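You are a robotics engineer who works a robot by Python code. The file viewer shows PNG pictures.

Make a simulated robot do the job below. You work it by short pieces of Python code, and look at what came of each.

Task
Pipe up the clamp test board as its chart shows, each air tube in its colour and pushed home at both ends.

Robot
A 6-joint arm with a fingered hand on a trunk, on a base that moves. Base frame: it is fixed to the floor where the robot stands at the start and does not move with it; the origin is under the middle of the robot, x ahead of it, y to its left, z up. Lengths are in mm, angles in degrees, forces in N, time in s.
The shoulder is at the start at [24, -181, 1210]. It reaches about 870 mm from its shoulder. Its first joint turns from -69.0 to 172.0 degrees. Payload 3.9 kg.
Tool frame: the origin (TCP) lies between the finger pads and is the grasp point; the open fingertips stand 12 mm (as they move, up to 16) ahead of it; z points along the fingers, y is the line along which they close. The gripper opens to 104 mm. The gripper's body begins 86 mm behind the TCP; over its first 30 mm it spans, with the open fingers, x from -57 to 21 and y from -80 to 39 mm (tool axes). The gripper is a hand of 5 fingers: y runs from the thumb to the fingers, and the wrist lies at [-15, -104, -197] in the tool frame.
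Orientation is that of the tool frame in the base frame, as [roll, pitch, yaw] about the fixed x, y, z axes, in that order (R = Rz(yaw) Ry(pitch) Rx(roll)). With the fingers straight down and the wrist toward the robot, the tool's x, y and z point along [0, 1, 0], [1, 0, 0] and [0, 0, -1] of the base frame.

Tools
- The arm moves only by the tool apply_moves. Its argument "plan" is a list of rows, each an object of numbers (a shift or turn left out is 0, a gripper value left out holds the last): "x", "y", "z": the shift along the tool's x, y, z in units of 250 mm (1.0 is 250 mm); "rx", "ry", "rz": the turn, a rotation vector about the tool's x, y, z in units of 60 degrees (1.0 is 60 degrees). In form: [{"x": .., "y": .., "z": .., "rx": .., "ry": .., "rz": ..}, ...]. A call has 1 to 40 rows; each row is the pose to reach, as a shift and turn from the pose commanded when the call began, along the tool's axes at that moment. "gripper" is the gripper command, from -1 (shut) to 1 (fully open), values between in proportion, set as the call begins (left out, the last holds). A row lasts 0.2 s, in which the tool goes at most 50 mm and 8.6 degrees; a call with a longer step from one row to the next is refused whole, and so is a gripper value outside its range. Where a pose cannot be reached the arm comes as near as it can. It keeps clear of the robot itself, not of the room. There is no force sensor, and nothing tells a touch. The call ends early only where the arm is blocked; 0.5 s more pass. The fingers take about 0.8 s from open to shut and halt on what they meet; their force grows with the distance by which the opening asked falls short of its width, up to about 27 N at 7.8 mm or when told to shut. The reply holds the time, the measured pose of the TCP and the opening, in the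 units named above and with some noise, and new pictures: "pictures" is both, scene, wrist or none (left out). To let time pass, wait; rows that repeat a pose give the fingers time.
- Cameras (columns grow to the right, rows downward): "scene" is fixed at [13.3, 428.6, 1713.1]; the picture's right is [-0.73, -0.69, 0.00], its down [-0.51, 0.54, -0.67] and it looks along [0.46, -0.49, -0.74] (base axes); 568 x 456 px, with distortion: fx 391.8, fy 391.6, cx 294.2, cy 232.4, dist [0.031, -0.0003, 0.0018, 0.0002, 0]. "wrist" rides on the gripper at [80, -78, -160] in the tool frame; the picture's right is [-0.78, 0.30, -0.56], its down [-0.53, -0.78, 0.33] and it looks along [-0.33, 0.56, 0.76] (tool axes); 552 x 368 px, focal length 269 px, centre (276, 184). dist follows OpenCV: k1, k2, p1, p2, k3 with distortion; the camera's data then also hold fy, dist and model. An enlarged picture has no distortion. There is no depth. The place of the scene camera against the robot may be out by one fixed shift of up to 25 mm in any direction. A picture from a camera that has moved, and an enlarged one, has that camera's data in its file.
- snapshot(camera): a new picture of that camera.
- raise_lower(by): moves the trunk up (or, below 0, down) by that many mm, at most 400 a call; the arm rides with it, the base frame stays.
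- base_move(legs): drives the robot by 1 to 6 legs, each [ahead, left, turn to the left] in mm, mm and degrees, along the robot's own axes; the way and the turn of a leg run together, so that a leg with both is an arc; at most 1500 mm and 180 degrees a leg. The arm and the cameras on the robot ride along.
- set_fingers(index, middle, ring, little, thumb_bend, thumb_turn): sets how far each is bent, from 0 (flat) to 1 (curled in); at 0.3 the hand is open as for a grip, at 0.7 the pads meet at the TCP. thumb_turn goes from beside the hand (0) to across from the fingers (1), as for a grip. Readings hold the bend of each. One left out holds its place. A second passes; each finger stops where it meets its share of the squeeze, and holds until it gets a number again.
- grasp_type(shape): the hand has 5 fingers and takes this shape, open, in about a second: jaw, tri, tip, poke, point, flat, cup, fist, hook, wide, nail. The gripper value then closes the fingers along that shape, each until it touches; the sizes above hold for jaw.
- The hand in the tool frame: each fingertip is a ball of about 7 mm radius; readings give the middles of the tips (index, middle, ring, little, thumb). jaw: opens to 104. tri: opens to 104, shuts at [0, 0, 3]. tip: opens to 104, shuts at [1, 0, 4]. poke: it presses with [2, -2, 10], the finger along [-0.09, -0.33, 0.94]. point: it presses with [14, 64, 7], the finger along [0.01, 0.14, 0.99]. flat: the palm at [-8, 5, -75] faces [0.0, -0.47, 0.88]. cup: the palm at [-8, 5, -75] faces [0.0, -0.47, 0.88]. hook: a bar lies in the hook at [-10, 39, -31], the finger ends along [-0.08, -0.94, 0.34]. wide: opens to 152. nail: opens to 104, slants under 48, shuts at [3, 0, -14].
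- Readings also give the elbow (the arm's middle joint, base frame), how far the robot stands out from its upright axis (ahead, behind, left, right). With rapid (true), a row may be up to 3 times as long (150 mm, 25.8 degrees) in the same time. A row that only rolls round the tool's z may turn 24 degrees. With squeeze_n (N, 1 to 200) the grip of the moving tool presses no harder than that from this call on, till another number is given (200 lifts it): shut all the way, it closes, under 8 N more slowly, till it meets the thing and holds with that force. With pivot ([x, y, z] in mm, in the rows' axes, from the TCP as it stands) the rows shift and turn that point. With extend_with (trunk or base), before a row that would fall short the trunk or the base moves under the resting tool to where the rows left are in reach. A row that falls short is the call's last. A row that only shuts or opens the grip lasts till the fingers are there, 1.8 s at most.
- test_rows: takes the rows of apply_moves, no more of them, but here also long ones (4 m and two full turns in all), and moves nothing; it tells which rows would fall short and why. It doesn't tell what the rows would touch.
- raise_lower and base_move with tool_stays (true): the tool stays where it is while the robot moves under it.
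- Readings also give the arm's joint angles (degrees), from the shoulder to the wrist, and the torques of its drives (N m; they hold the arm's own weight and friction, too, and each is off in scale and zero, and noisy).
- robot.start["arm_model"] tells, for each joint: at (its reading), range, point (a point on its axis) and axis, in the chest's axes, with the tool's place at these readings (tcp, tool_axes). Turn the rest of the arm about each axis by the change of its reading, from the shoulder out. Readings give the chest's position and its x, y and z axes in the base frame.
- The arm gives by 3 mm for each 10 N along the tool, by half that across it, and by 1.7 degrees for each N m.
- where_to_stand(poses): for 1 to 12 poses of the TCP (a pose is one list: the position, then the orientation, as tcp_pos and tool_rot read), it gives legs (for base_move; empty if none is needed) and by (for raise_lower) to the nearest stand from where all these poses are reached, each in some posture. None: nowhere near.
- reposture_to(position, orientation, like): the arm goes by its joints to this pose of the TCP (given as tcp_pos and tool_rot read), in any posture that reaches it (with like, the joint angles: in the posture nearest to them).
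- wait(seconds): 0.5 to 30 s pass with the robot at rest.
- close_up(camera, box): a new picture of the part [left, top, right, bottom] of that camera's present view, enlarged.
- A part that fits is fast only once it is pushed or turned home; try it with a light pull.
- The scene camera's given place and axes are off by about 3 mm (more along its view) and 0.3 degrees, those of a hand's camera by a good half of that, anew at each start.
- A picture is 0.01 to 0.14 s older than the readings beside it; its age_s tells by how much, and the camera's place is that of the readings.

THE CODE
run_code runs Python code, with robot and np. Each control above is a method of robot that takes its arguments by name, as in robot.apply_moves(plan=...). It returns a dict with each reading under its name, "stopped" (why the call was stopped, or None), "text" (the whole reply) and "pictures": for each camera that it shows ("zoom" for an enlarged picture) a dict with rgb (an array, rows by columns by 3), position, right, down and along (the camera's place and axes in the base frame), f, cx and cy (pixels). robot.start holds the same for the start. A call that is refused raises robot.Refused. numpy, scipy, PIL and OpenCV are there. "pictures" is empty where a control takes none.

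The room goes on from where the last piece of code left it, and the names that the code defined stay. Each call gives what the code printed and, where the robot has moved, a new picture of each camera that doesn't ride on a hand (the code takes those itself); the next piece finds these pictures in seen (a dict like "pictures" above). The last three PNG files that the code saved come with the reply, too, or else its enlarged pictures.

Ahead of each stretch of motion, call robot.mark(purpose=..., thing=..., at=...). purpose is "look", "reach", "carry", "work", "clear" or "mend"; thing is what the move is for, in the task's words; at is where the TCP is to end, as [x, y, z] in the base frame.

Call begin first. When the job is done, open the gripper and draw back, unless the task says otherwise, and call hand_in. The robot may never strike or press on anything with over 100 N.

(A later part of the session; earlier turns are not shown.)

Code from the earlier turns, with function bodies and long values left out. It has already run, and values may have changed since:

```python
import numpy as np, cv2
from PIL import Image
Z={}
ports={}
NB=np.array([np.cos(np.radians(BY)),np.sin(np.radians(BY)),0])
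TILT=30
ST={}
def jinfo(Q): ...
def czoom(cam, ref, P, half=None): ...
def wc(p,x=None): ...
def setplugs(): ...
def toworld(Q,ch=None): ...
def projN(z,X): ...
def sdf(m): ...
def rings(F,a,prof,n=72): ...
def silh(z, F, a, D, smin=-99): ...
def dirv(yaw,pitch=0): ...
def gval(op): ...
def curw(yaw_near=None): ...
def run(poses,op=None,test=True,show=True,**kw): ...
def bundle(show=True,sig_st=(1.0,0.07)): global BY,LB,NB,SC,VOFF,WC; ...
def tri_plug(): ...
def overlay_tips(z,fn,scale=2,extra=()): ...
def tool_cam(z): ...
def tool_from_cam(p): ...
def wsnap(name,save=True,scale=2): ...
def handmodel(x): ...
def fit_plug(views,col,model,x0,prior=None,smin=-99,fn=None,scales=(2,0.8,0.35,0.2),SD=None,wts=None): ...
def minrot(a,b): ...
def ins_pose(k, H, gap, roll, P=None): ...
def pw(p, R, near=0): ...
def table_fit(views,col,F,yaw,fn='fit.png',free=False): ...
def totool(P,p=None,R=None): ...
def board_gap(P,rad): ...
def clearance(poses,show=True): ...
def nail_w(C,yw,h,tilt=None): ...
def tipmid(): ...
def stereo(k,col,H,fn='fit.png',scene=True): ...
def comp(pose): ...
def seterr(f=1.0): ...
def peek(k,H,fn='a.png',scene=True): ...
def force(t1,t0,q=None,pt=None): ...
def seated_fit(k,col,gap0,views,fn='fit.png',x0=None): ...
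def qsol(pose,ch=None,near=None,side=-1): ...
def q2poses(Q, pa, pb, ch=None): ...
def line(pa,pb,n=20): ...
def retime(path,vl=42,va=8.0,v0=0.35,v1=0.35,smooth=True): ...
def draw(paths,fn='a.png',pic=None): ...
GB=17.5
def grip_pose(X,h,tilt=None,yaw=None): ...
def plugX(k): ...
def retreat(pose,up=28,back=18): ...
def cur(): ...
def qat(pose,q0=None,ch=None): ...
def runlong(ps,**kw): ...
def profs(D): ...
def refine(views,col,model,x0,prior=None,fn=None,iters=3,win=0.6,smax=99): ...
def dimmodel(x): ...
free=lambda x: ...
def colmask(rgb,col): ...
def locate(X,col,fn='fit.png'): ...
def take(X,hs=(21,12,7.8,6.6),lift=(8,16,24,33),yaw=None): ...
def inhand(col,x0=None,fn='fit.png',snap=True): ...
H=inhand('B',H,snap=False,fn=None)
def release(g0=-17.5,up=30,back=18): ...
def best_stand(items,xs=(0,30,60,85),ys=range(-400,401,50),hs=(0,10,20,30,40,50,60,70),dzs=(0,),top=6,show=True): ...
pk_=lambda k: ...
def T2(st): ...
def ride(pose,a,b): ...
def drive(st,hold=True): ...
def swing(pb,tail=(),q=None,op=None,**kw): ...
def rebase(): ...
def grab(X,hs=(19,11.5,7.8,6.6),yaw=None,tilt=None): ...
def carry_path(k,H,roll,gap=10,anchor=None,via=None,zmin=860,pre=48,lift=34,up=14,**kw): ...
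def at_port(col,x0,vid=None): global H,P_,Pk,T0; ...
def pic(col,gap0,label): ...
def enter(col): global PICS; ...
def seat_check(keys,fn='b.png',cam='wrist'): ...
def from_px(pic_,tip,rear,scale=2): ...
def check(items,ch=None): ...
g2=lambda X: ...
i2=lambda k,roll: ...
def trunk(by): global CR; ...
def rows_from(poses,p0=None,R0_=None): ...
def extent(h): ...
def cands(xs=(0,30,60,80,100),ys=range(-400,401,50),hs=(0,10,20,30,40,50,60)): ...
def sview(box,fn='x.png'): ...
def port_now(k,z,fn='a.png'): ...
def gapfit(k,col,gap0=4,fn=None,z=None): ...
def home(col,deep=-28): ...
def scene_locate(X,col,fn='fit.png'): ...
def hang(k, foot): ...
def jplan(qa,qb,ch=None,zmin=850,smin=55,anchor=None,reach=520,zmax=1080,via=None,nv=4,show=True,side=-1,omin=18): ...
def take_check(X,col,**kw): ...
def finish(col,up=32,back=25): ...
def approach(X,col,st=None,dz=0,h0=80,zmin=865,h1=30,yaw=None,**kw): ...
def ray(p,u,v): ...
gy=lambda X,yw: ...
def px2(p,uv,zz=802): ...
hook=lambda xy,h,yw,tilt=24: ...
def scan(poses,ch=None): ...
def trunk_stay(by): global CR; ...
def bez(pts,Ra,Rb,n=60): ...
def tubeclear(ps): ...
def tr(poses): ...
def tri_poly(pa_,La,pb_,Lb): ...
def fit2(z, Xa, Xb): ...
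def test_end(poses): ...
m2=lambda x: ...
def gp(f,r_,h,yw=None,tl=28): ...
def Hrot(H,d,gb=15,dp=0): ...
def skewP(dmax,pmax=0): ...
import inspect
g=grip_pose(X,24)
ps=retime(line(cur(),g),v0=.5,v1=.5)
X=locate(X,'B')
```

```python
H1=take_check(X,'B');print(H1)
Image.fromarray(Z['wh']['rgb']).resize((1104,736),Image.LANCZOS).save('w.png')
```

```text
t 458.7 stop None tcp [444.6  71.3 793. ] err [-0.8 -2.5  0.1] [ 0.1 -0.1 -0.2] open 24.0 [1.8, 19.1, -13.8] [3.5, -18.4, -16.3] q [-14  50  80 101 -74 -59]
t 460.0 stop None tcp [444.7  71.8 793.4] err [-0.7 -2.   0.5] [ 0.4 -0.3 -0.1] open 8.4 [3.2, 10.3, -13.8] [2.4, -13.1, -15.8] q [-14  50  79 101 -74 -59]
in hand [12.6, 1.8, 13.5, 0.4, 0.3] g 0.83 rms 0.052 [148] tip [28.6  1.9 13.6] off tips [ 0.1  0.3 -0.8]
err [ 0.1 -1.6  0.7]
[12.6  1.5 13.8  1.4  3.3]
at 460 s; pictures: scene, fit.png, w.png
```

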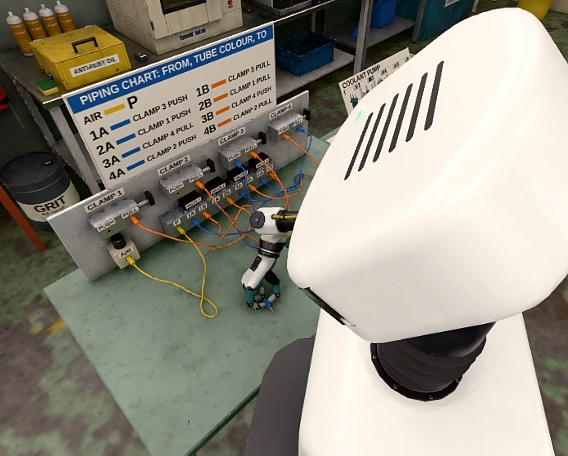

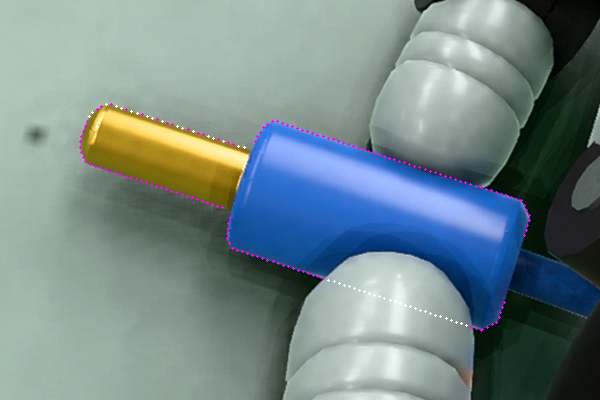

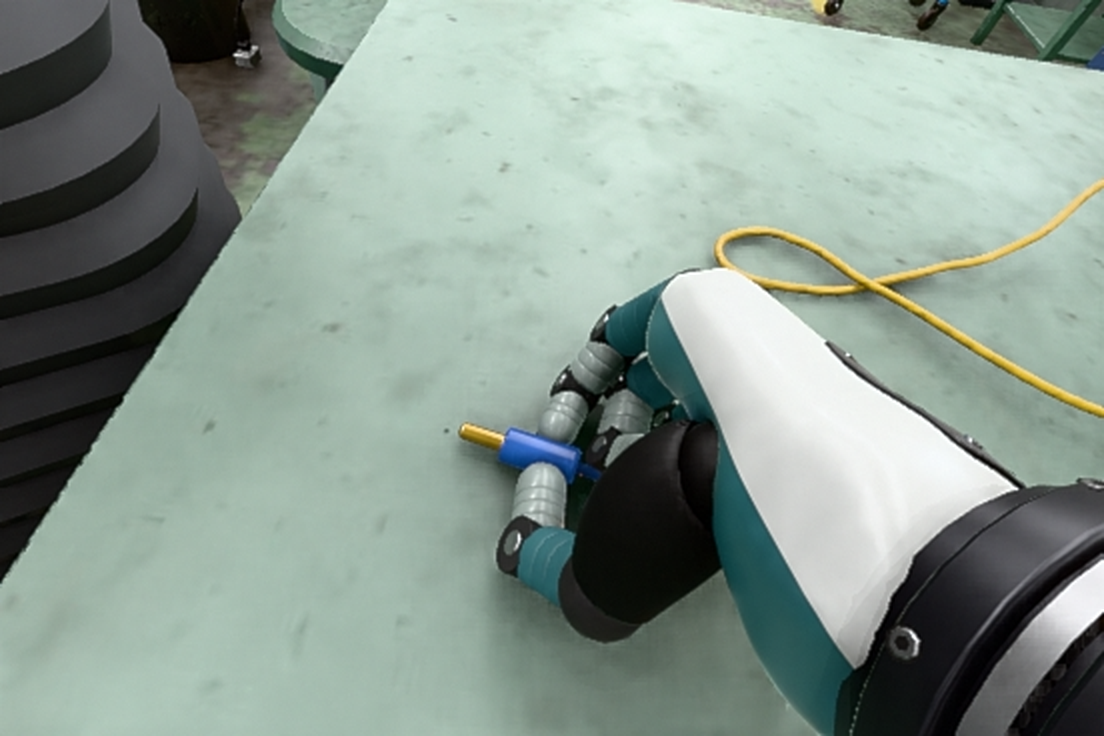

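```python
K='C1push';ROLL=15
ps=carry_path(K,H1,ROLL,pre=55,up=5,omin=50);tubeclear(ps)
for p,R in ps: 
    W=R@RW.T if 'RW' in globals() else None
    print(np.round(p), np.round(R[:,0],2), np.round(R[:,2],2))
print(tr(ps[:40]))
```

```text
jplan cost 46 marg 7 sv 0.31 tubes 50 TCP [[445, 74, 827], [490, 143, 876], [534, 209, 902], [584, 259, 921], [652, 272, 941]]
30
clear board/table {'cam': (64, 167), 'stalk': (106, 156), 'body': (63, 33), 'thumbbase': (52, 37), 'knuck': (53, 21), 'wrist': (128, 105), 'little': (87, 6), 'ring': (69, 6), 'mid': (54, 12)}
tubes {'cam': 171, 'stalk': 139, 'body': 47, 'thumbbase': 81, 'knuck': 29, 'wrist': 46, 'little': 58, 'ring': 39, 'mid': 23, 'tips': 43, 'pin': 58}
[445.  74. 800.] [-0.8  0.2  0.5] [-0.5  0.1 -0.9]
[445.  74. 808.] [-0.8  0.2  0.5] [-0.5  0.1 -0.9]
[445.  74. 818.] [-0.8  0.2  0.5] [-0.5  0.1 -0.9]
[450.  82. 832.] [-0.8  0.2  0.5] [-0.5  0.1 -0.8]
[461.  99. 846.] [-0.8  0.3  0.6] [-0.6  0.1 -0.8]
[473. 118. 860.] [-0.7  0.4  0.6] [-0.6  0.1 -0.8]
[486. 136. 872.] [-0.6  0.5  0.6] [-0.7  0.1 -0.7]
[497. 152. 882.] [-0.5  0.6  0.6] [-0.7  0.1 -0.7]
[508. 169. 889.] [-0.4  0.7  0.6] [-0.7  0.1 -0.7]
[518. 184. 894.] [-0.3  0.8  0.5] [-0.7  0.1 -0.7]
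[528. 199. 899.] [-0.2  0.9  0.4] [-0.7  0.2 -0.7]
[537. 212. 903.] [-0.1  0.9  0.4] [-0.7  0.2 -0.7]
[546. 225. 907.] [0.1 0.9 0.3] [-0.7  0.3 -0.7]
[555. 235. 911.] [0.2 0.9 0.3] [-0.7  0.3 -0.7]
[565. 245. 914.] [0.3 0.9 0.2] [-0.6  0.3 -0.7]
[574. 253. 918.] [0.4 0.9 0.2] [-0.6  0.4 -0.7]
[585. 260. 921.] [0.5 0.8 0.1] [-0.5  0.4 -0.8]
[595. 265. 924.] [0.6 0.8 0.1] [-0.5  0.5 -0.8]
[607. 269. 927.] [0.7 0.7 0.1] [-0.4  0.5 -0.8]
[619. 271. 931.] [0.8 0.6 0.1] [-0.3  0.5 -0.8]
[631. 272. 935.] [0.9 0.5 0.1] [-0.2  0.5 -0.9]
[643. 273. 939.] [0.9 0.4 0.1] [-0.1  0.5 -0.9]
[657. 272. 943.] [0.9 0.3 0.1] [ 0.   0.4 -0.9]
[671. 271. 947.] [1.  0.1 0.2] [ 0.1  0.4 -0.9]
[685. 269. 952.] [1.  0.  0.2] [ 0.2  0.3 -0.9]
[700. 268. 957.] [ 0.9 -0.1  0.3] [ 0.3  0.3 -0.9]
[716. 267. 964.] [ 0.9 -0.1  0.4] [ 0.4  0.2 -0.9]
[740. 266. 964.] [ 0.9 -0.2  0.4] [ 0.5  0.2 -0.9]
[760. 265. 962.] [ 0.9 -0.2  0.4] [ 0.5  0.2 -0.9]
[766. 265. 962.] [ 0.9 -0.2  0.4] [ 0.5  0.2 -0.9]
every row is in reach
at 460 s; pictures: scene
```

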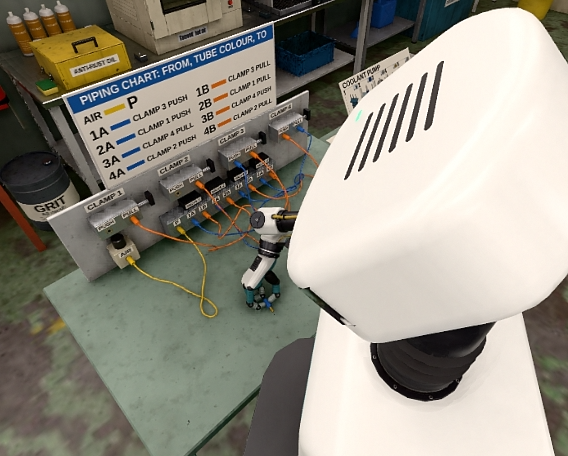

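```python
sview([130,150,320,300],'a.png'); print({k:np.round(v) for k,v in ports.items()})
```

```text
x (453, 568, 3) 1176.4 490.4 248.9
{'AIR': array([805., 249., 855.]), 'C1push': array([805., 261., 975.]), 'C1pull': array([803., 197., 975.]), 'P': array([798.,  89., 855.]), '1A': array([796.,  41., 855.]), '1B': array([794.,  -1., 855.]), '2A': array([792., -49., 855.]), '2B': array([791., -91., 855.]), '3A': array([ 789., -139.,  855.]), '3B': array([ 787., -181.,  855.]), '4A': array([ 785., -229.,  855.]), '4B': array([ 783., -271.,  855.]), 'C2push': array([797.,  62., 975.]), 'C2pull': array([794.,  -2., 975.]), 'C3push': array([ 789., -138.,  975.]), 'C3pull': array([ 786., -202.,  975.]), 'C4push': array([ 780., -338.,  975.]), 'C4pull': array([ 778., -402.,  975.])}
at 460 s; pictures: a.png
```

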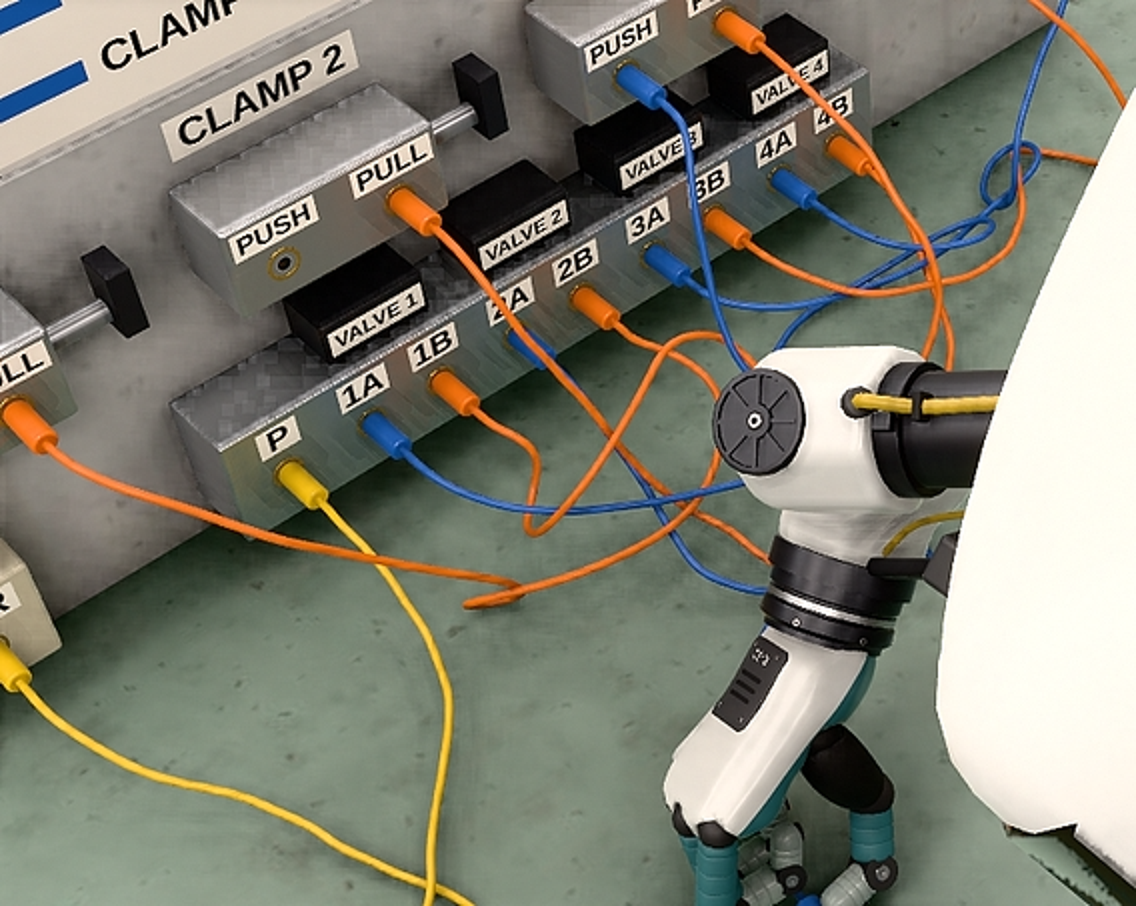

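```python
robot.mark(purpose='carry',thing='blue air tube from 2A to clamp 1 PUSH',at=ps[-1][0].tolist())
run(ps[:14]);H2=inhand('B',H1);Image.fromarray(Z['wh']['rgb']).resize((1104,736),Image.LANCZOS).save('w.png')
sview([100,150,320,325],'a.png')
```

```text
t 464.1 stop None tcp [555.4 232.4 908.6] err [-0.  -3.1 -2.1] [ 0.2 -0.4 -0.4] open 7.0 [3.3, 9.5, -13.0] [3.2, -12.3, -15.4] q [  13   29   95   46 -101   48]
in hand [12.7, 2.3, 13.9, 3.0, 10.4] g 0.79 rms 0.049 [155] tip [28.4  3.1 16.8] off tips [-0.2 -0.  -3.2]
x (453, 568, 3) 1015.9 500.5 213.5
at 468 s; pictures: scene, fit.png, w.png, a.png
```

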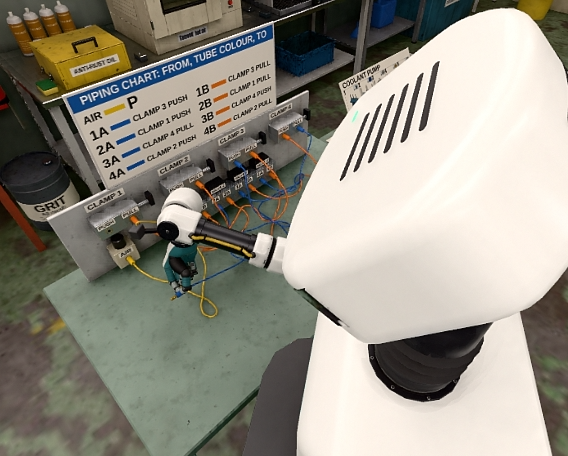

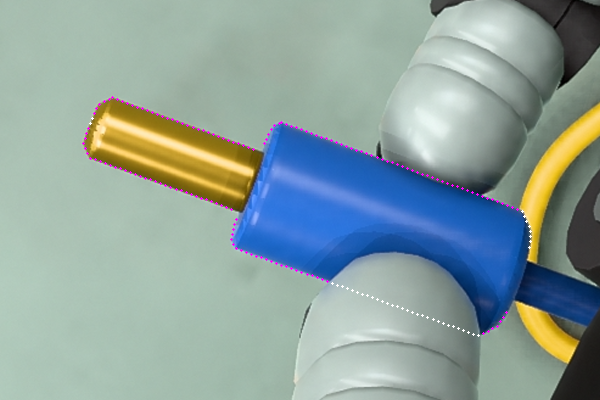

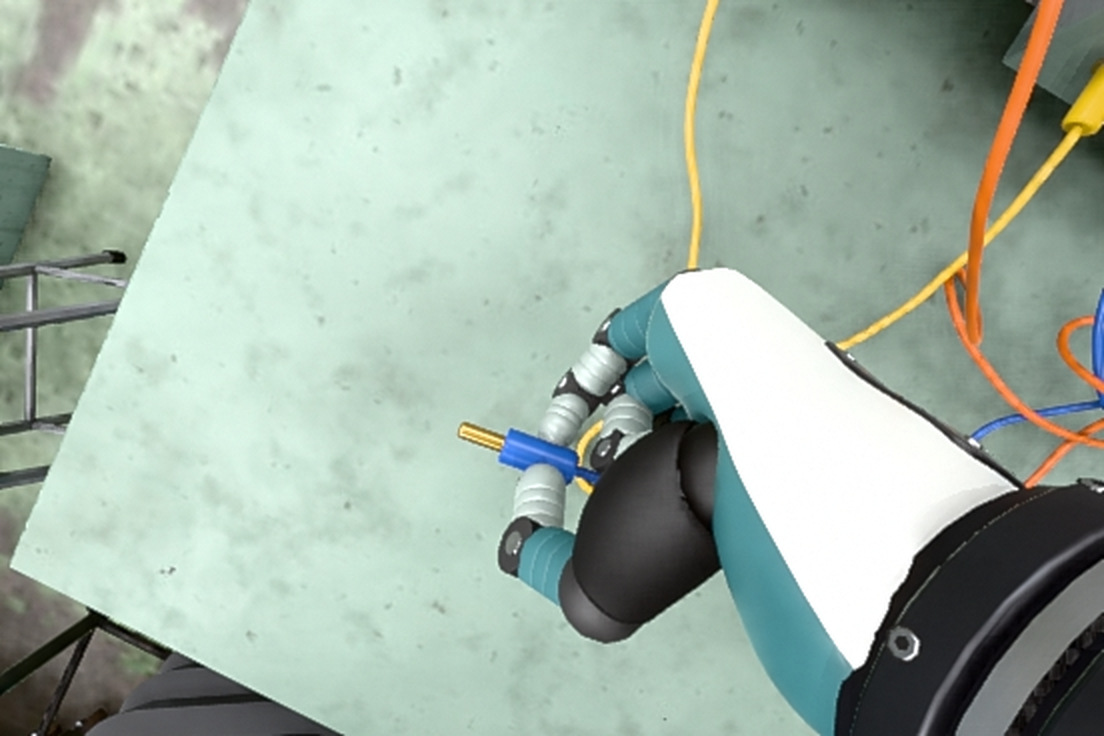

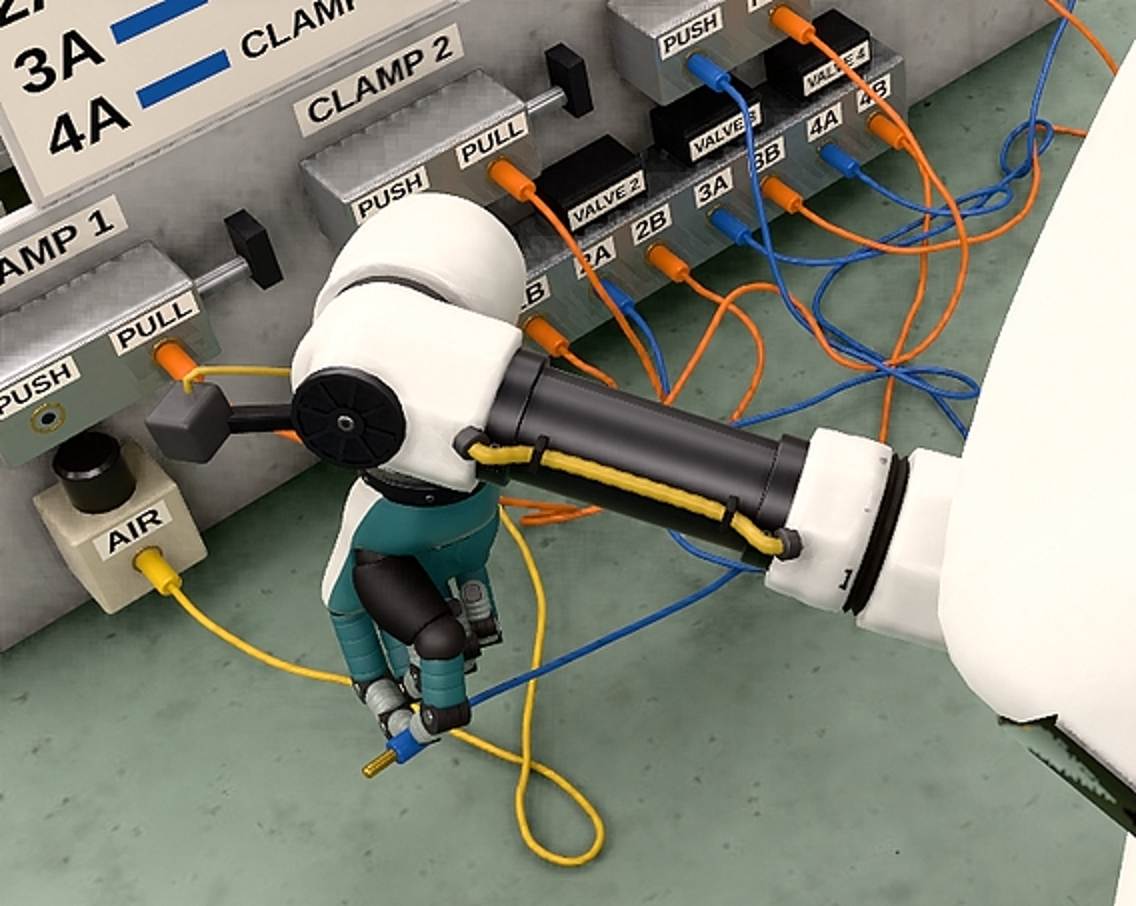

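```python
ps2=carry_path(K,H2,ROLL,pre=55,up=5,omin=50,lift=0);tubeclear(ps2)
print([np.round(p).tolist() for p,R in ps2]);print(tr(ps2))
```

```text
jplan cost 10 marg 7 sv 0.39 tubes 50 TCP [[555, 235, 911], [584, 266, 916], [615, 282, 927], [652, 282, 939], [688, 275, 953]]
17
clear board/table {'cam': (40, 286), 'stalk': (84, 287), 'body': (59, 144), 'thumbbase': (48, 169), 'knuck': (49, 103), 'wrist': (105, 255), 'little': (86, 110), 'ring': (69, 99), 'mid': (54, 94)}
tubes {'cam': 171, 'stalk': 174, 'body': 67, 'thumbbase': 97, 'knuck': 31, 'wrist': 144, 'little': 60, 'ring': 40, 'mid': 24, 'tips': 42, 'pin': 57}
[[558.0, 239.0, 911.0], [565.0, 247.0, 912.0], [576.0, 259.0, 914.0], [588.0, 269.0, 917.0], [598.0, 276.0, 920.0], [609.0, 281.0, 924.0], [620.0, 283.0, 929.0], [633.0, 284.0, 933.0], [646.0, 283.0, 937.0], [660.0, 281.0, 942.0], [674.0, 278.0, 947.0], [688.0, 275.0, 953.0], [702.0, 271.0, 959.0], [715.0, 267.0, 966.0], [738.0, 265.0, 966.0], [758.0, 264.0, 963.0], [764.0, 264.0, 963.0]]
every row is in reach
at 468 s; pictures: scene
```

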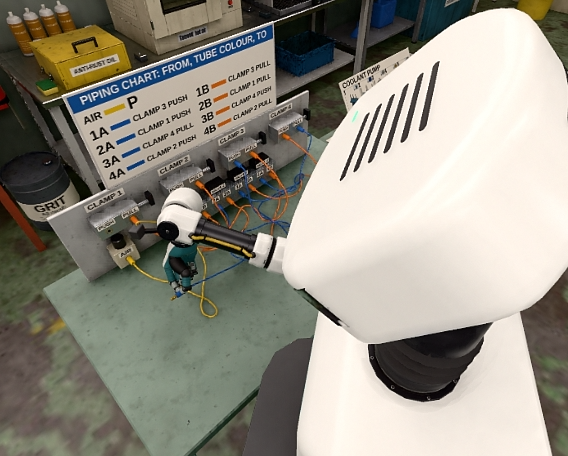

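```python
run(ps2); at_port('B',H2); sview([80,150,300,325],'x.png')
```

```text
t 471.6 stop None tcp [763.  257.7 964.1] err [-1.3 -6.3  0.7] [ 0.4 -0.2  0. ] open 7.1 [4.4, 8.5, -14.1] [3.2, -12.3, -15.4] q [ 48   7  46 -23 -94 129]
in hand [12.9, 3.5, 13.4, 8.1, 12.8] g 0.50 rms 0.052 [107] tip [28.3  5.7 17. ] off tips [ 0.1 -0.8 -5.1]
port C1push score 0.35 across 2.94
err [-0.2 -6.6 -0.4]
x (453, 568, 3) 1015.9 551.7 213.5
at 472 s; pictures: scene, w.png, a.png, x.png
```

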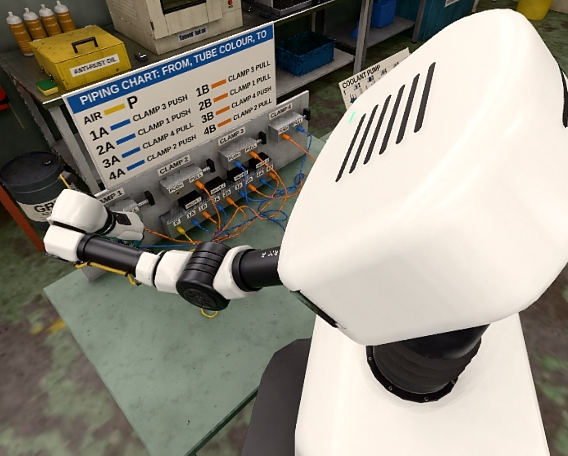

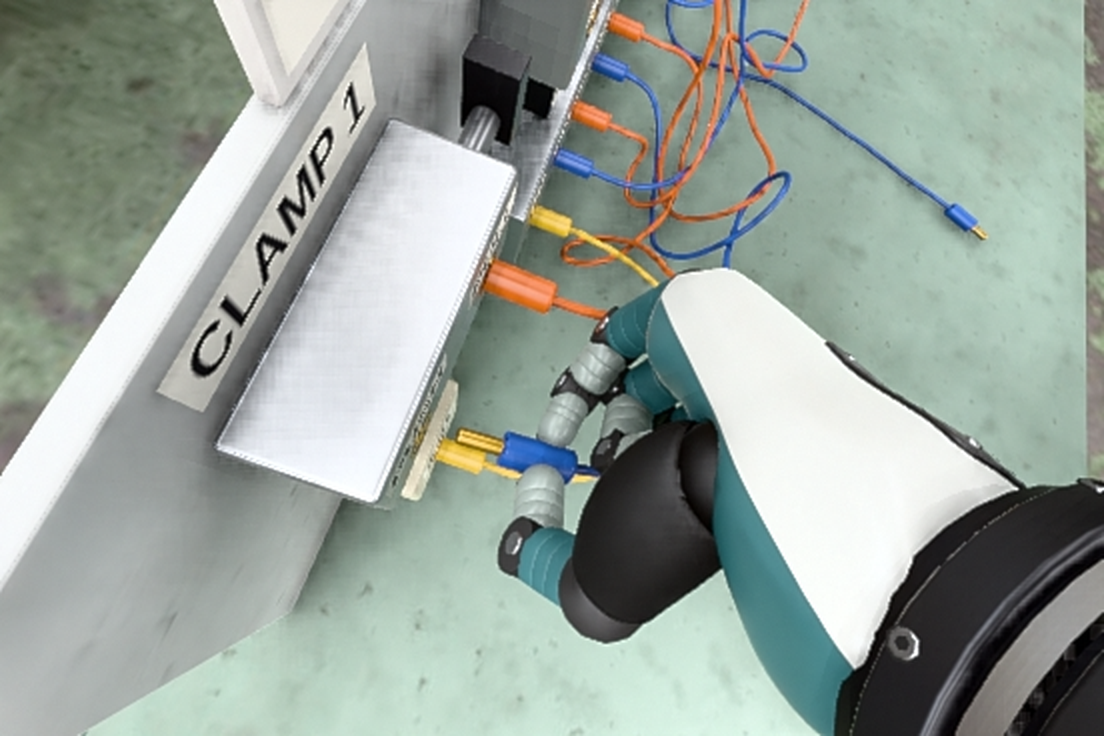

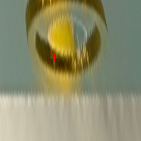

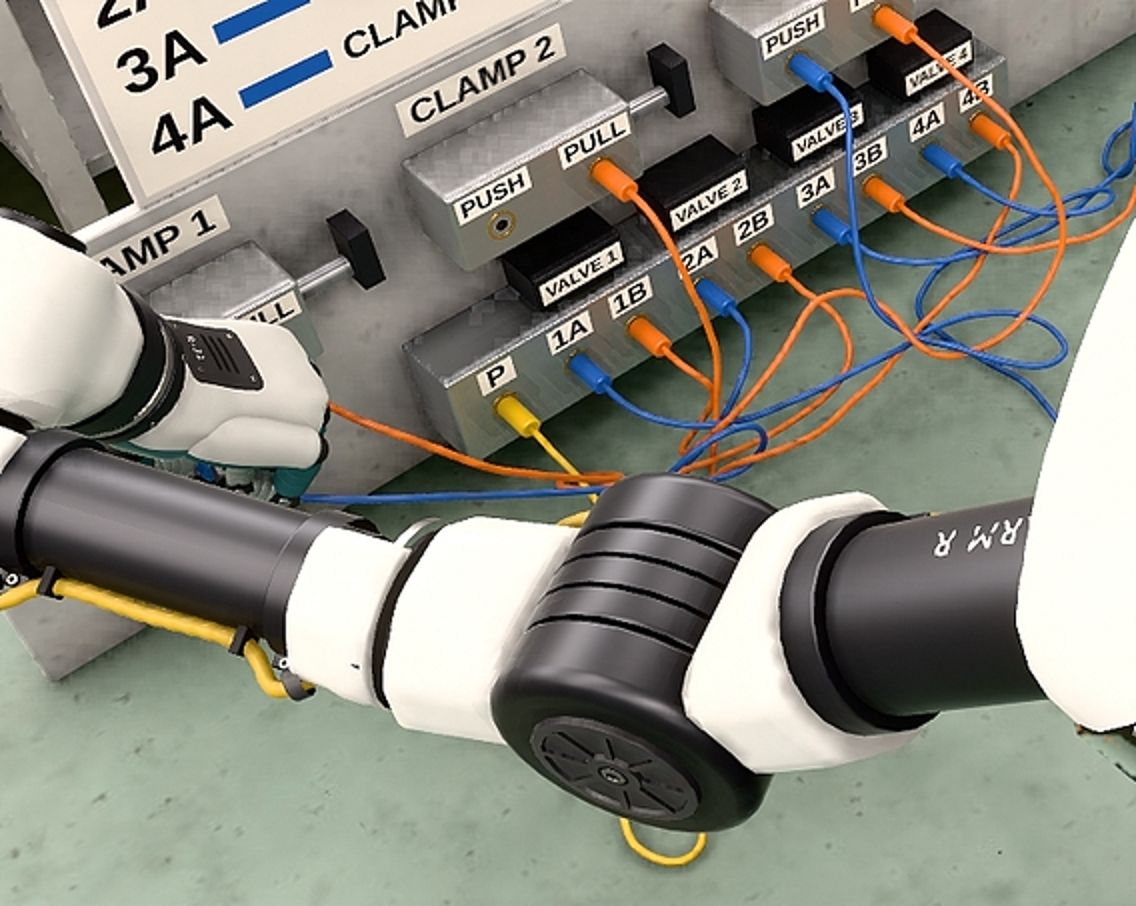

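```python
H=inhand('B',H)
z=czoom('wrist',wc(Z['wh']),ports[K]-12*NB);Image.fromarray(z['rgb']).resize((1104,736),Image.LANCZOS).save('z.png')
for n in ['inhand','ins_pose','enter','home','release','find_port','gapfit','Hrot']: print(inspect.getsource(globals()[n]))
print(wc(z)['position'],ports[K],NB)
```

```text
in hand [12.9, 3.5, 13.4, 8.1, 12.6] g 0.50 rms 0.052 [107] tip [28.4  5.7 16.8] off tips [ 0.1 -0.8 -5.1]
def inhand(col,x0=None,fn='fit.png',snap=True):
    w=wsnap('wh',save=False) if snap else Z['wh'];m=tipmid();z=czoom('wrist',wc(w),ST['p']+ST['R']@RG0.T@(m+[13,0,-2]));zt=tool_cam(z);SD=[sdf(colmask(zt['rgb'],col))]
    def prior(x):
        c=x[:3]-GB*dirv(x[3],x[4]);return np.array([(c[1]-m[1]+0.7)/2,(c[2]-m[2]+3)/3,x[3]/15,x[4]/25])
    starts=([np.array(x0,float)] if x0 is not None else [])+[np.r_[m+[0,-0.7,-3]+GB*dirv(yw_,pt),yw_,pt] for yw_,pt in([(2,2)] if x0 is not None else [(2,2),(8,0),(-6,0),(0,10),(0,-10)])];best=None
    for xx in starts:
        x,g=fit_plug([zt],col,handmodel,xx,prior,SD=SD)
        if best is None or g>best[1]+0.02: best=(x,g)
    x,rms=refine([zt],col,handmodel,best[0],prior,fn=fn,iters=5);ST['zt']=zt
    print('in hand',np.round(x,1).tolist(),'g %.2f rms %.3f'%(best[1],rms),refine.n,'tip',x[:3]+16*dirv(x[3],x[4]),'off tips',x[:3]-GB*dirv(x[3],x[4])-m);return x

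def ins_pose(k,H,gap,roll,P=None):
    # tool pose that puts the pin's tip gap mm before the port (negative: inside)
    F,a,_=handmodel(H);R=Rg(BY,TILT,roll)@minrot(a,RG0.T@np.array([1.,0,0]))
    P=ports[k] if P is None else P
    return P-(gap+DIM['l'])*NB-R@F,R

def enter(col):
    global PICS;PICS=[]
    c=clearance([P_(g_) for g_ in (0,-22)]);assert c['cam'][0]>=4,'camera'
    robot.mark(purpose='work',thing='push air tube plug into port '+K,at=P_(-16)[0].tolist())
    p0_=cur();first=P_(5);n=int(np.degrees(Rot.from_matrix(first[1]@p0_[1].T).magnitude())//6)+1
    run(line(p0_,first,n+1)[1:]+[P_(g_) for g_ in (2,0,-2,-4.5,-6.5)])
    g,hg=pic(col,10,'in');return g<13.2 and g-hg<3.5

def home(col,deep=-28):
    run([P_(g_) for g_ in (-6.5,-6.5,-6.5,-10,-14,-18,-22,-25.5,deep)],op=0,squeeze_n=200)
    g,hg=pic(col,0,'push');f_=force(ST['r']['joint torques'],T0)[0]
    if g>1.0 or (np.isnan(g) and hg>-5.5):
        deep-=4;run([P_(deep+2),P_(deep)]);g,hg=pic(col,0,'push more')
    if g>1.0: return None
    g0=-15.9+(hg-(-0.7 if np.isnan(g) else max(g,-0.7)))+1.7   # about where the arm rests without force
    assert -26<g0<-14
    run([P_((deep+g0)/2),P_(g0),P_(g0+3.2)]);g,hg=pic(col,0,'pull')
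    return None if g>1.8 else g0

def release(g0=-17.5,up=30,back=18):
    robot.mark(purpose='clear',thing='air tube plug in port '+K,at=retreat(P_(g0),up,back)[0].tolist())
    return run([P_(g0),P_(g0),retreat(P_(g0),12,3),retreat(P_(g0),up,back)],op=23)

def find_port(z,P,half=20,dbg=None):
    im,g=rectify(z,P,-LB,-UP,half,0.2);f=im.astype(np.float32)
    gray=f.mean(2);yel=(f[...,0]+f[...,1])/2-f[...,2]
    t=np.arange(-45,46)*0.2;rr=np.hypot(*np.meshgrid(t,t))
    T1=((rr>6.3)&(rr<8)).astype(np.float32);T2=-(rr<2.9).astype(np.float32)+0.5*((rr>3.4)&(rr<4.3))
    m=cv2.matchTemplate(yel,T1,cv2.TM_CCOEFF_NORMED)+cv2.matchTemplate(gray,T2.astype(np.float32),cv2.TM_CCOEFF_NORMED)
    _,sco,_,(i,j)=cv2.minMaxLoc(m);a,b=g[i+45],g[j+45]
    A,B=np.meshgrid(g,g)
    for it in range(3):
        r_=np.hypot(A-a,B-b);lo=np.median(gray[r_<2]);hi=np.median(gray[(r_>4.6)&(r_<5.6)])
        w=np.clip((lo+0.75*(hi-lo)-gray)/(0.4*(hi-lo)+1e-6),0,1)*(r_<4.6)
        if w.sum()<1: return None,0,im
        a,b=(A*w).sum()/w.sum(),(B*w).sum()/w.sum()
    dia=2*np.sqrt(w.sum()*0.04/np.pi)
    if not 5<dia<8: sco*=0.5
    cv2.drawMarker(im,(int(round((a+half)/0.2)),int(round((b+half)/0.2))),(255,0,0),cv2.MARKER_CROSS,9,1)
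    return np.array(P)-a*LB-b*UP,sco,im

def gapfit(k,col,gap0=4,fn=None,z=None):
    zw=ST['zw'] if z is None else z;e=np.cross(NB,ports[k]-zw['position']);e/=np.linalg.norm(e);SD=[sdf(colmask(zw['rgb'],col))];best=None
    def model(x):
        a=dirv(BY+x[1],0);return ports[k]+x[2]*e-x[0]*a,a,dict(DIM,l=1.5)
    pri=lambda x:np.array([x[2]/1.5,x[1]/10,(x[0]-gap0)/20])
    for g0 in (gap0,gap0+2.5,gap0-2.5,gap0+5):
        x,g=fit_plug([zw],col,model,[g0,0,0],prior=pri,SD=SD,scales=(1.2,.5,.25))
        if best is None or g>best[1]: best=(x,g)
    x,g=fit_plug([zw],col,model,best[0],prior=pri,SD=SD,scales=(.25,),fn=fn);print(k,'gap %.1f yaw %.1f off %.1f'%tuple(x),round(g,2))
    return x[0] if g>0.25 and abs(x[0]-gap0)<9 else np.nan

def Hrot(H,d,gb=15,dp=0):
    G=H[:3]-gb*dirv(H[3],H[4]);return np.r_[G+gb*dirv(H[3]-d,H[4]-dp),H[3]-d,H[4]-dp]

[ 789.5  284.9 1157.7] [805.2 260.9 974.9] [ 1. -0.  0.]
at 472 s; pictures: fit.png, z.png
```

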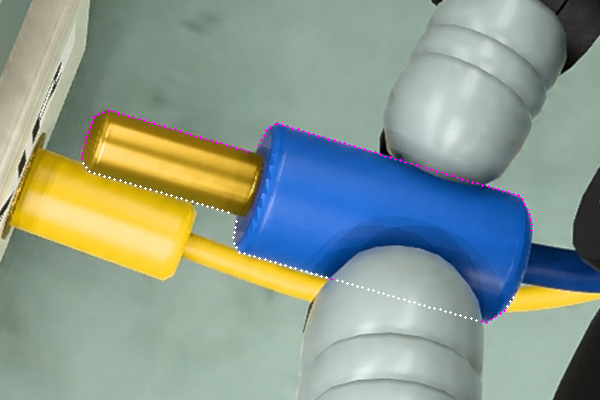

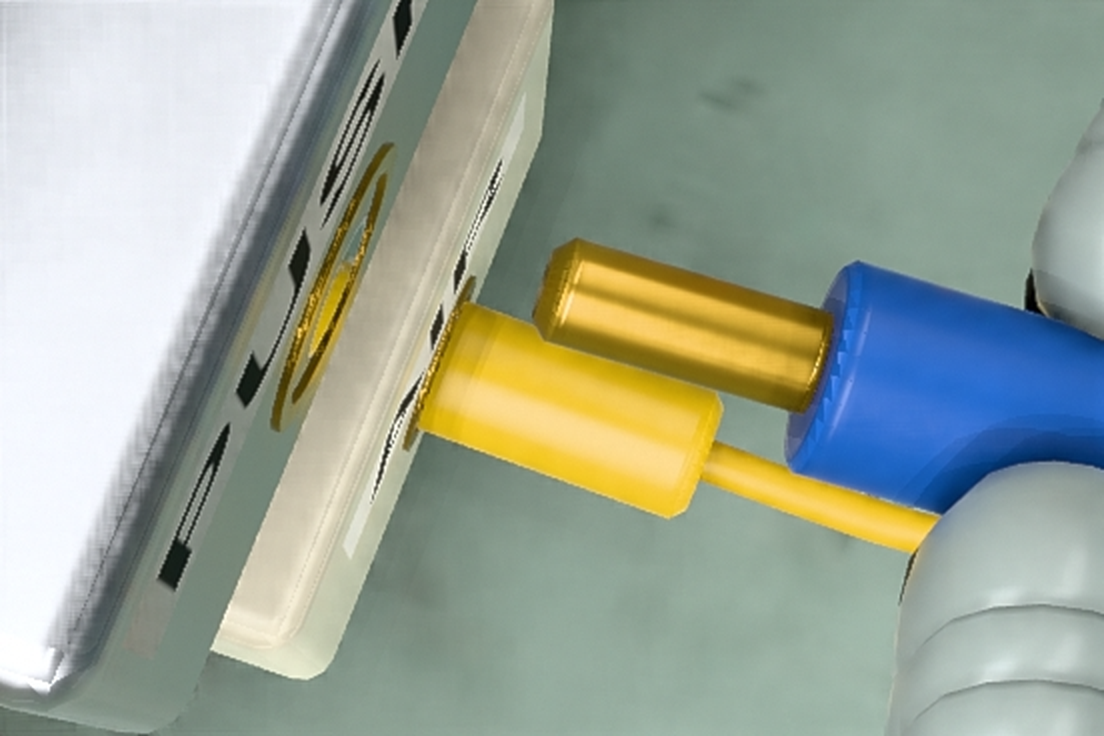

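```python
zc=wc(z);e=np.cross(NB,ports[K]-zc['position']);e/=np.linalg.norm(e)
Pk=ports[K]-0.2*e
def P_(g_):
    s=float(np.clip((-4-g_)/9,0,1));return ins_pose(K,Hrot(H,6*s,dp=9*s)+[0,0,2.0*s,0,0],g_,ROLL,Pk)
for g_ in (5,0,-6.5,-13,-22,-28): print(g_,P_(g_)[0])
print(cur()[0])
print(clearance([P_(g_) for g_ in (0,-4,-6.5,-13,-22)]))
print(tr(line(cur(),P_(5),3)[1:]+[P_(g_) for g_ in (2,0,-2,-4.5,-6.5,-10,-13,-18,-22,-28,-32)]))
```

```text
5 [768.5 263.4 964.7]
0 [773.5 263.2 964.7]
-6.5 [780.4 263.1 964.1]
-13 [788.1 263.1 962.8]
-22 [797.1 262.8 962.8]
-28 [803.1 262.5 962.8]
[764.1 257.4 963. ]
clear board/table {'cam': (13, 344), 'stalk': (56, 339), 'body': (36, 202), 'thumbbase': (26, 213), 'knuck': (22, 178), 'wrist': (75, 296), 'little': (56, 169), 'ring': (38, 164), 'mid': (23, 166)}
{'cam': (13, 344), 'stalk': (56, 339), 'body': (36, 202), 'thumbbase': (26, 213), 'knuck': (22, 178), 'wrist': (75, 296), 'little': (56, 169), 'ring': (38, 164), 'mid': (23, 166)}
every row is in reach
at 472 s; pictures: scene
```

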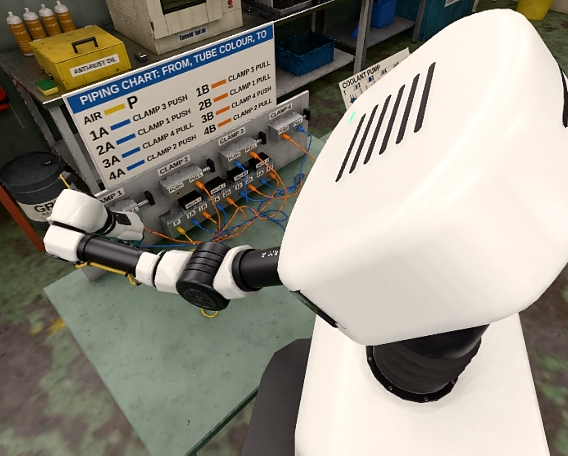

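```python
PICS=[]
robot.mark(purpose='work',thing='push blue air tube plug into clamp 1 PUSH',at=P_(-16)[0].tolist())
run(line(cur(),P_(4),3)[1:]+[P_(2.5)])
H3=inhand('B',H);print('err',ST['p']-ST['cp'])
F,a,_=handmodel(H3);tip=ST['p']+ST['R']@(F+16*a);print('tip-port',tip-Pk,'axis',ST['R']@a)
z=czoom('wrist',wc(Z['wh']),ports[K]-12*NB);Image.fromarray(z['rgb']).resize((1104,736),Image.LANCZOS).save('z.png')
```

```text
t 472.8 stop None tcp [770.7 264.9 965.2] err [-0.3  1.6  0.5] [-0.2  0.  -0.1] open 7.1 [4.3, 10.1, -13.9] [3.2, -12.3, -15.4] q [ 58   6  28 -23 -91 134]
in hand [12.8, 3.6, 13.3, 8.7, 13.7] g 0.58 rms 0.048 [123] tip [28.2  5.9 17.1] off tips [ 0.1 -0.1 -5.4]
err [ 1.3  2.1 -0.7]
tip-port [-1.2  2.5 -0.4] axis [ 1. -0.  0.]
at 473 s; pictures: scene, fit.png, z.png
```

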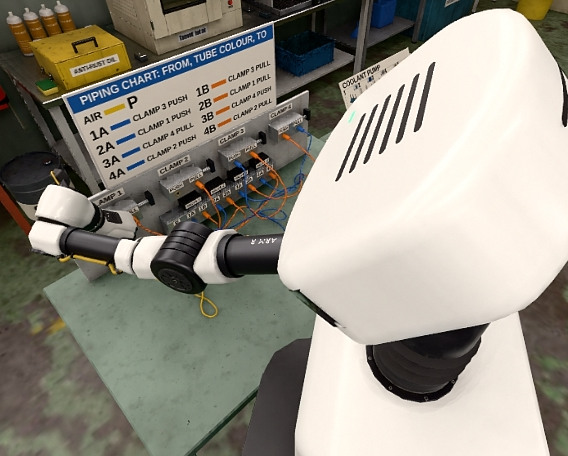

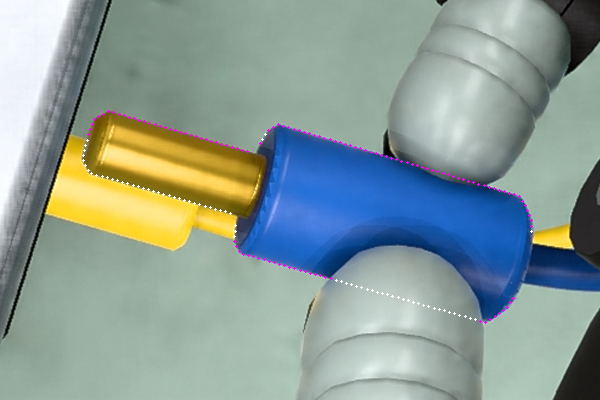

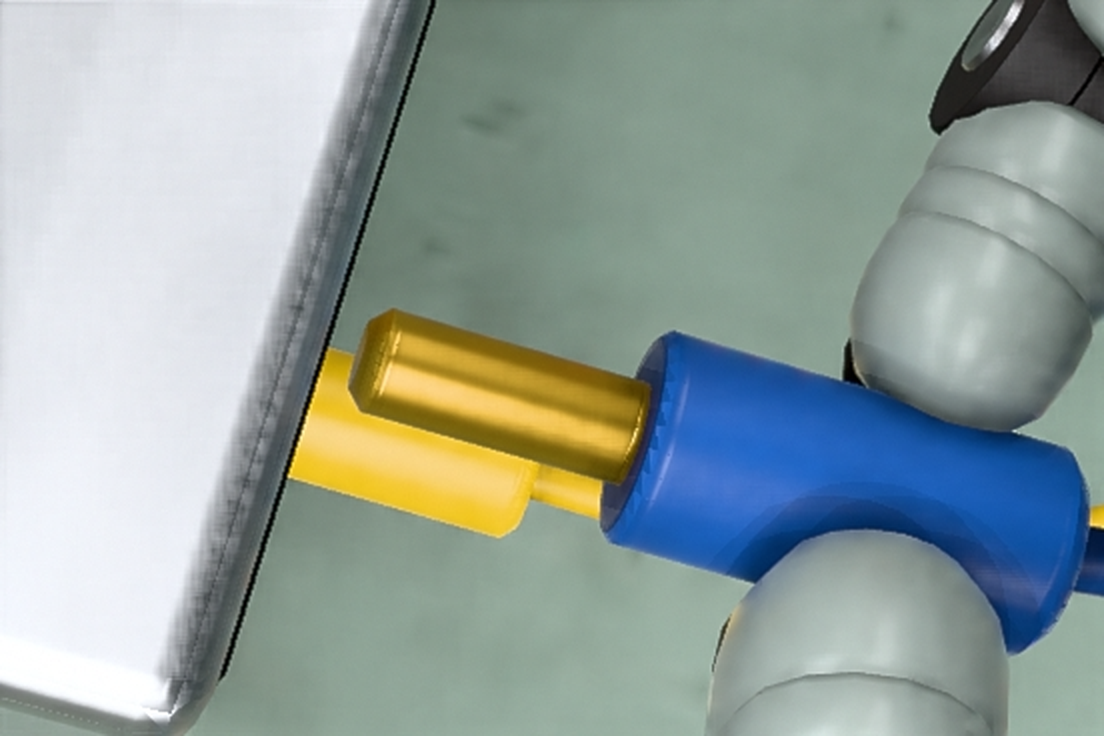

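```python
L=[]
for i in range(6):
    wsnap('wh',save=False);L.append(np.r_[ST['p']+ST['R']@(F+16*a)-Pk,ST['r']['time_s']])
print(np.array(L)); print(ST['r']['text'][:1500])
```

```text
[[ -1.2   2.5  -0.4 472.8]
 [ -1.2   2.5  -0.4 472.8]
 [ -1.2   2.5  -0.4 472.8]
 [ -1.2   2.5  -0.4 472.8]
 [ -1.2   2.5  -0.4 472.8]
 [ -1.2   2.5  -0.4 472.8]]
time_s: 472.8
tcp_pos: [770.7, 264.9, 965.2]
tool_rot: [-165.7, -14.9, -14.3]
opening: 7.1
shape: nail
bend: [0.75, 0.97, 0.99, 1.0, 0.5, 1.0]
fingertips: [[4.3, 10.1, -13.9], [-8.4, -4.6, -53.0], [-25.2, -5.7, -61.3], [-36.4, -7.4, -67.0], [3.2, -12.3, -15.4]]
joint angles: [58.4, 6.5, 0.0, 28.4, -23.3, -91.2, 133.9]
joint torques: [21.37, 1.64, 0.77, 7.58, -1.48, -0.01, 0.03]
elbow: [414.6, 254.9, 1192.7]
joints allow a turn about the tool's z of: [0.0, -210.0]
trunk travel left (down, up): [-442.0, 15.0]
robot x, y, heading: [43.2, 276.8, 31.6]
stands out: [647.0, 315.0, 291.0, 441.0]
chest position: [19.2, 259.8, 1338.6]
chest axes: [[0.8489, 0.5286, -0.0028], [-0.5286, 0.8489, 0.0027], [0.0038, -0.0008, 1.0]]
at 473 s; pictures: none, as the robot has not moved
```

```python
print([ (j['range']) for j in robot.start['arm_model']['joints']] if isinstance(robot.start['arm_model'],dict) and 'joints' in robot.start['arm_model'] else robot.start['arm_model'])
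H=H3;rebase()
def mk(dy,dp,dz,roll):
    def f(g_):
        s=float(np.clip((-4-g_)/9,0,1));return ins_pose(K,Hrot(H,dy*s,dp=dp*s)+[0,0,dz*s,0,0],g_,roll,Pk)
    return f
for roll in (15,12,18):
    f=mk(6,9,2,roll);print(roll)
    for g_ in (1,-4,-6.5,-13,-22,-28):
        try: print(g_,np.round(qsol(f(g_)),0))
        except Exception as ex: print(g_,ex)
```

```text
{'at': [46.64, 100.44, 0.0, 91.47, 100.44, -96.26, 1.31], 'range': [[-66.0, 170.0], [-23.0, 147.0], [0.0, 0.0], [2.0, 144.0], [-164.0, 164.0], [-115.0, 115.0], [-172.0, 172.0]], 'point': [[40.0, -106.2, 1.5], [39.9, -175.9, 1.9], [26.8, -273.5, 14.6], [16.8, -501.1, 66.2], [80.2, -527.7, 140.8], [223.4, -583.6, 291.3], [258.9, -583.9, 249.2]], 'axis': [[-0.0002, -1.0, 0.0044], [-0.6866, -0.0031, -0.7271], [0.0, 0.0, 0.0], [-0.715, 0.1844, 0.6744], [0.6897, 0.0283, 0.7235], [0.0171, -0.9996, 0.0228], [0.6444, -0.0065, -0.7647]], 'slides': [False, False, False, False, False, False, False], 'tcp': [338.4, -570.2, 99.9], 'tool_axes': [[0.0005, 1.0, -0.0081], [0.9985, 0.0, 0.0544], [0.0544, -0.0081, -0.9985]]}
15
1 [ 62.   7.   0.  22. -22. -89. 134.]
-4 [ 65.   7.   0.  14. -23. -85. 135.]
-6.5 [ 60.   7.   0.  25. -23. -87. 134.]
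-13 [ 52.   7.   0.  38. -26. -85. 134.]
-22 [ 55.   7.   0.  32. -27. -82. 135.]
-28 [ 57.   7.   0.  27. -27. -80. 136.]
12
1 [ 66.   7.   0.  12. -26. -86. 137.]
-4 loop of ufunc does not support argument 0 of type NoneType which has no callable rint method
-6.5 [ 63.   7.   0.  17. -27. -85. 136.]
-13 [ 53.   6.   0.  34. -30. -84. 135.]
-22 [ 57.   7.   0.  27. -30. -81. 136.]
-28 [ 59.   7.   0.  21. -30. -79. 138.]
18
1 [ 59.   8.   0.  28. -19. -90. 133.]
-4 [ 62.   8.   0.  23. -19. -88. 133.]
-6.5 [ 58.   8.   0.  30. -20. -88. 133.]
-13 [ 50.   8.   0.  41. -23. -86. 134.]
-22 [ 53.   8.   0.  36. -23. -83. 134.]
-28 [ 55.   8.   0.  31. -23. -81. 135.]
at 473 s; pictures: none, as the robot has not moved
```

```python
def P_(g_):
    s=float(np.clip((-3-g_)/10,0,1));He=(1-s)*Hrot(H,2,gb=-16,dp=4)+s*(Hrot(H,7,gb=15,dp=11)+[0,0,2,0,0]);return ins_pose(K,He,g_,16.5,Pk)
for g_ in (1.5,-3,-6.5,-13,-22,-28): print(g_,P_(g_)[0],np.round(qsol(P_(g_)),0))
print(cur()[0])
run(line(cur(),P_(1.8),3)[1:])
wsnap('wh',save=False);F,a,_=handmodel(H);tip=ST['p']+ST['R']@(F+16*a);print('tip-port',tip-Pk,'axis',ST['R']@a,'err',ST['p']-ST['cp'])
z=czoom('wrist',wc(Z['wh']),ports[K]-12*NB);Image.fromarray(z['rgb']).resize((1104,736),Image.LANCZOS).save('z.png')
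```

```text
1.5 [772.7 263.1 962.6] [ 54.   7.   0.  36. -22. -90. 134.]
-3 [777.2 262.9 962.6] [ 55.   7.   0.  33. -22. -89. 134.]
-6.5 [781.2 263.1 962.8] [ 53.   7.   0.  37. -23. -88. 134.]
-13 [788.4 263.4 963.2] [ 49.   7.   0.  42. -26. -85. 134.]
-22 [797.3 263.  963.2] [ 51.   7.   0.  38. -26. -82. 135.]
-28 [803.3 262.8 963.2] [ 53.   8.   0.  34. -26. -80. 135.]
[772.3 265.5 963.9]
t 474.1 stop None tcp [771.5 263.2 964.7] err [-0.9  0.1  2.1] [-0.2  0.2 -0.2] open 7.1 [4.3, 10.1, -13.9] [3.2, -12.3, -15.4] q [ 53   7  38 -23 -92 134]
tip-port [-3.2  1.8  1.7] axis [ 1.  -0.   0.1] err [-1.5  1.9  1.8]
at 474 s; pictures: scene, z.png
```

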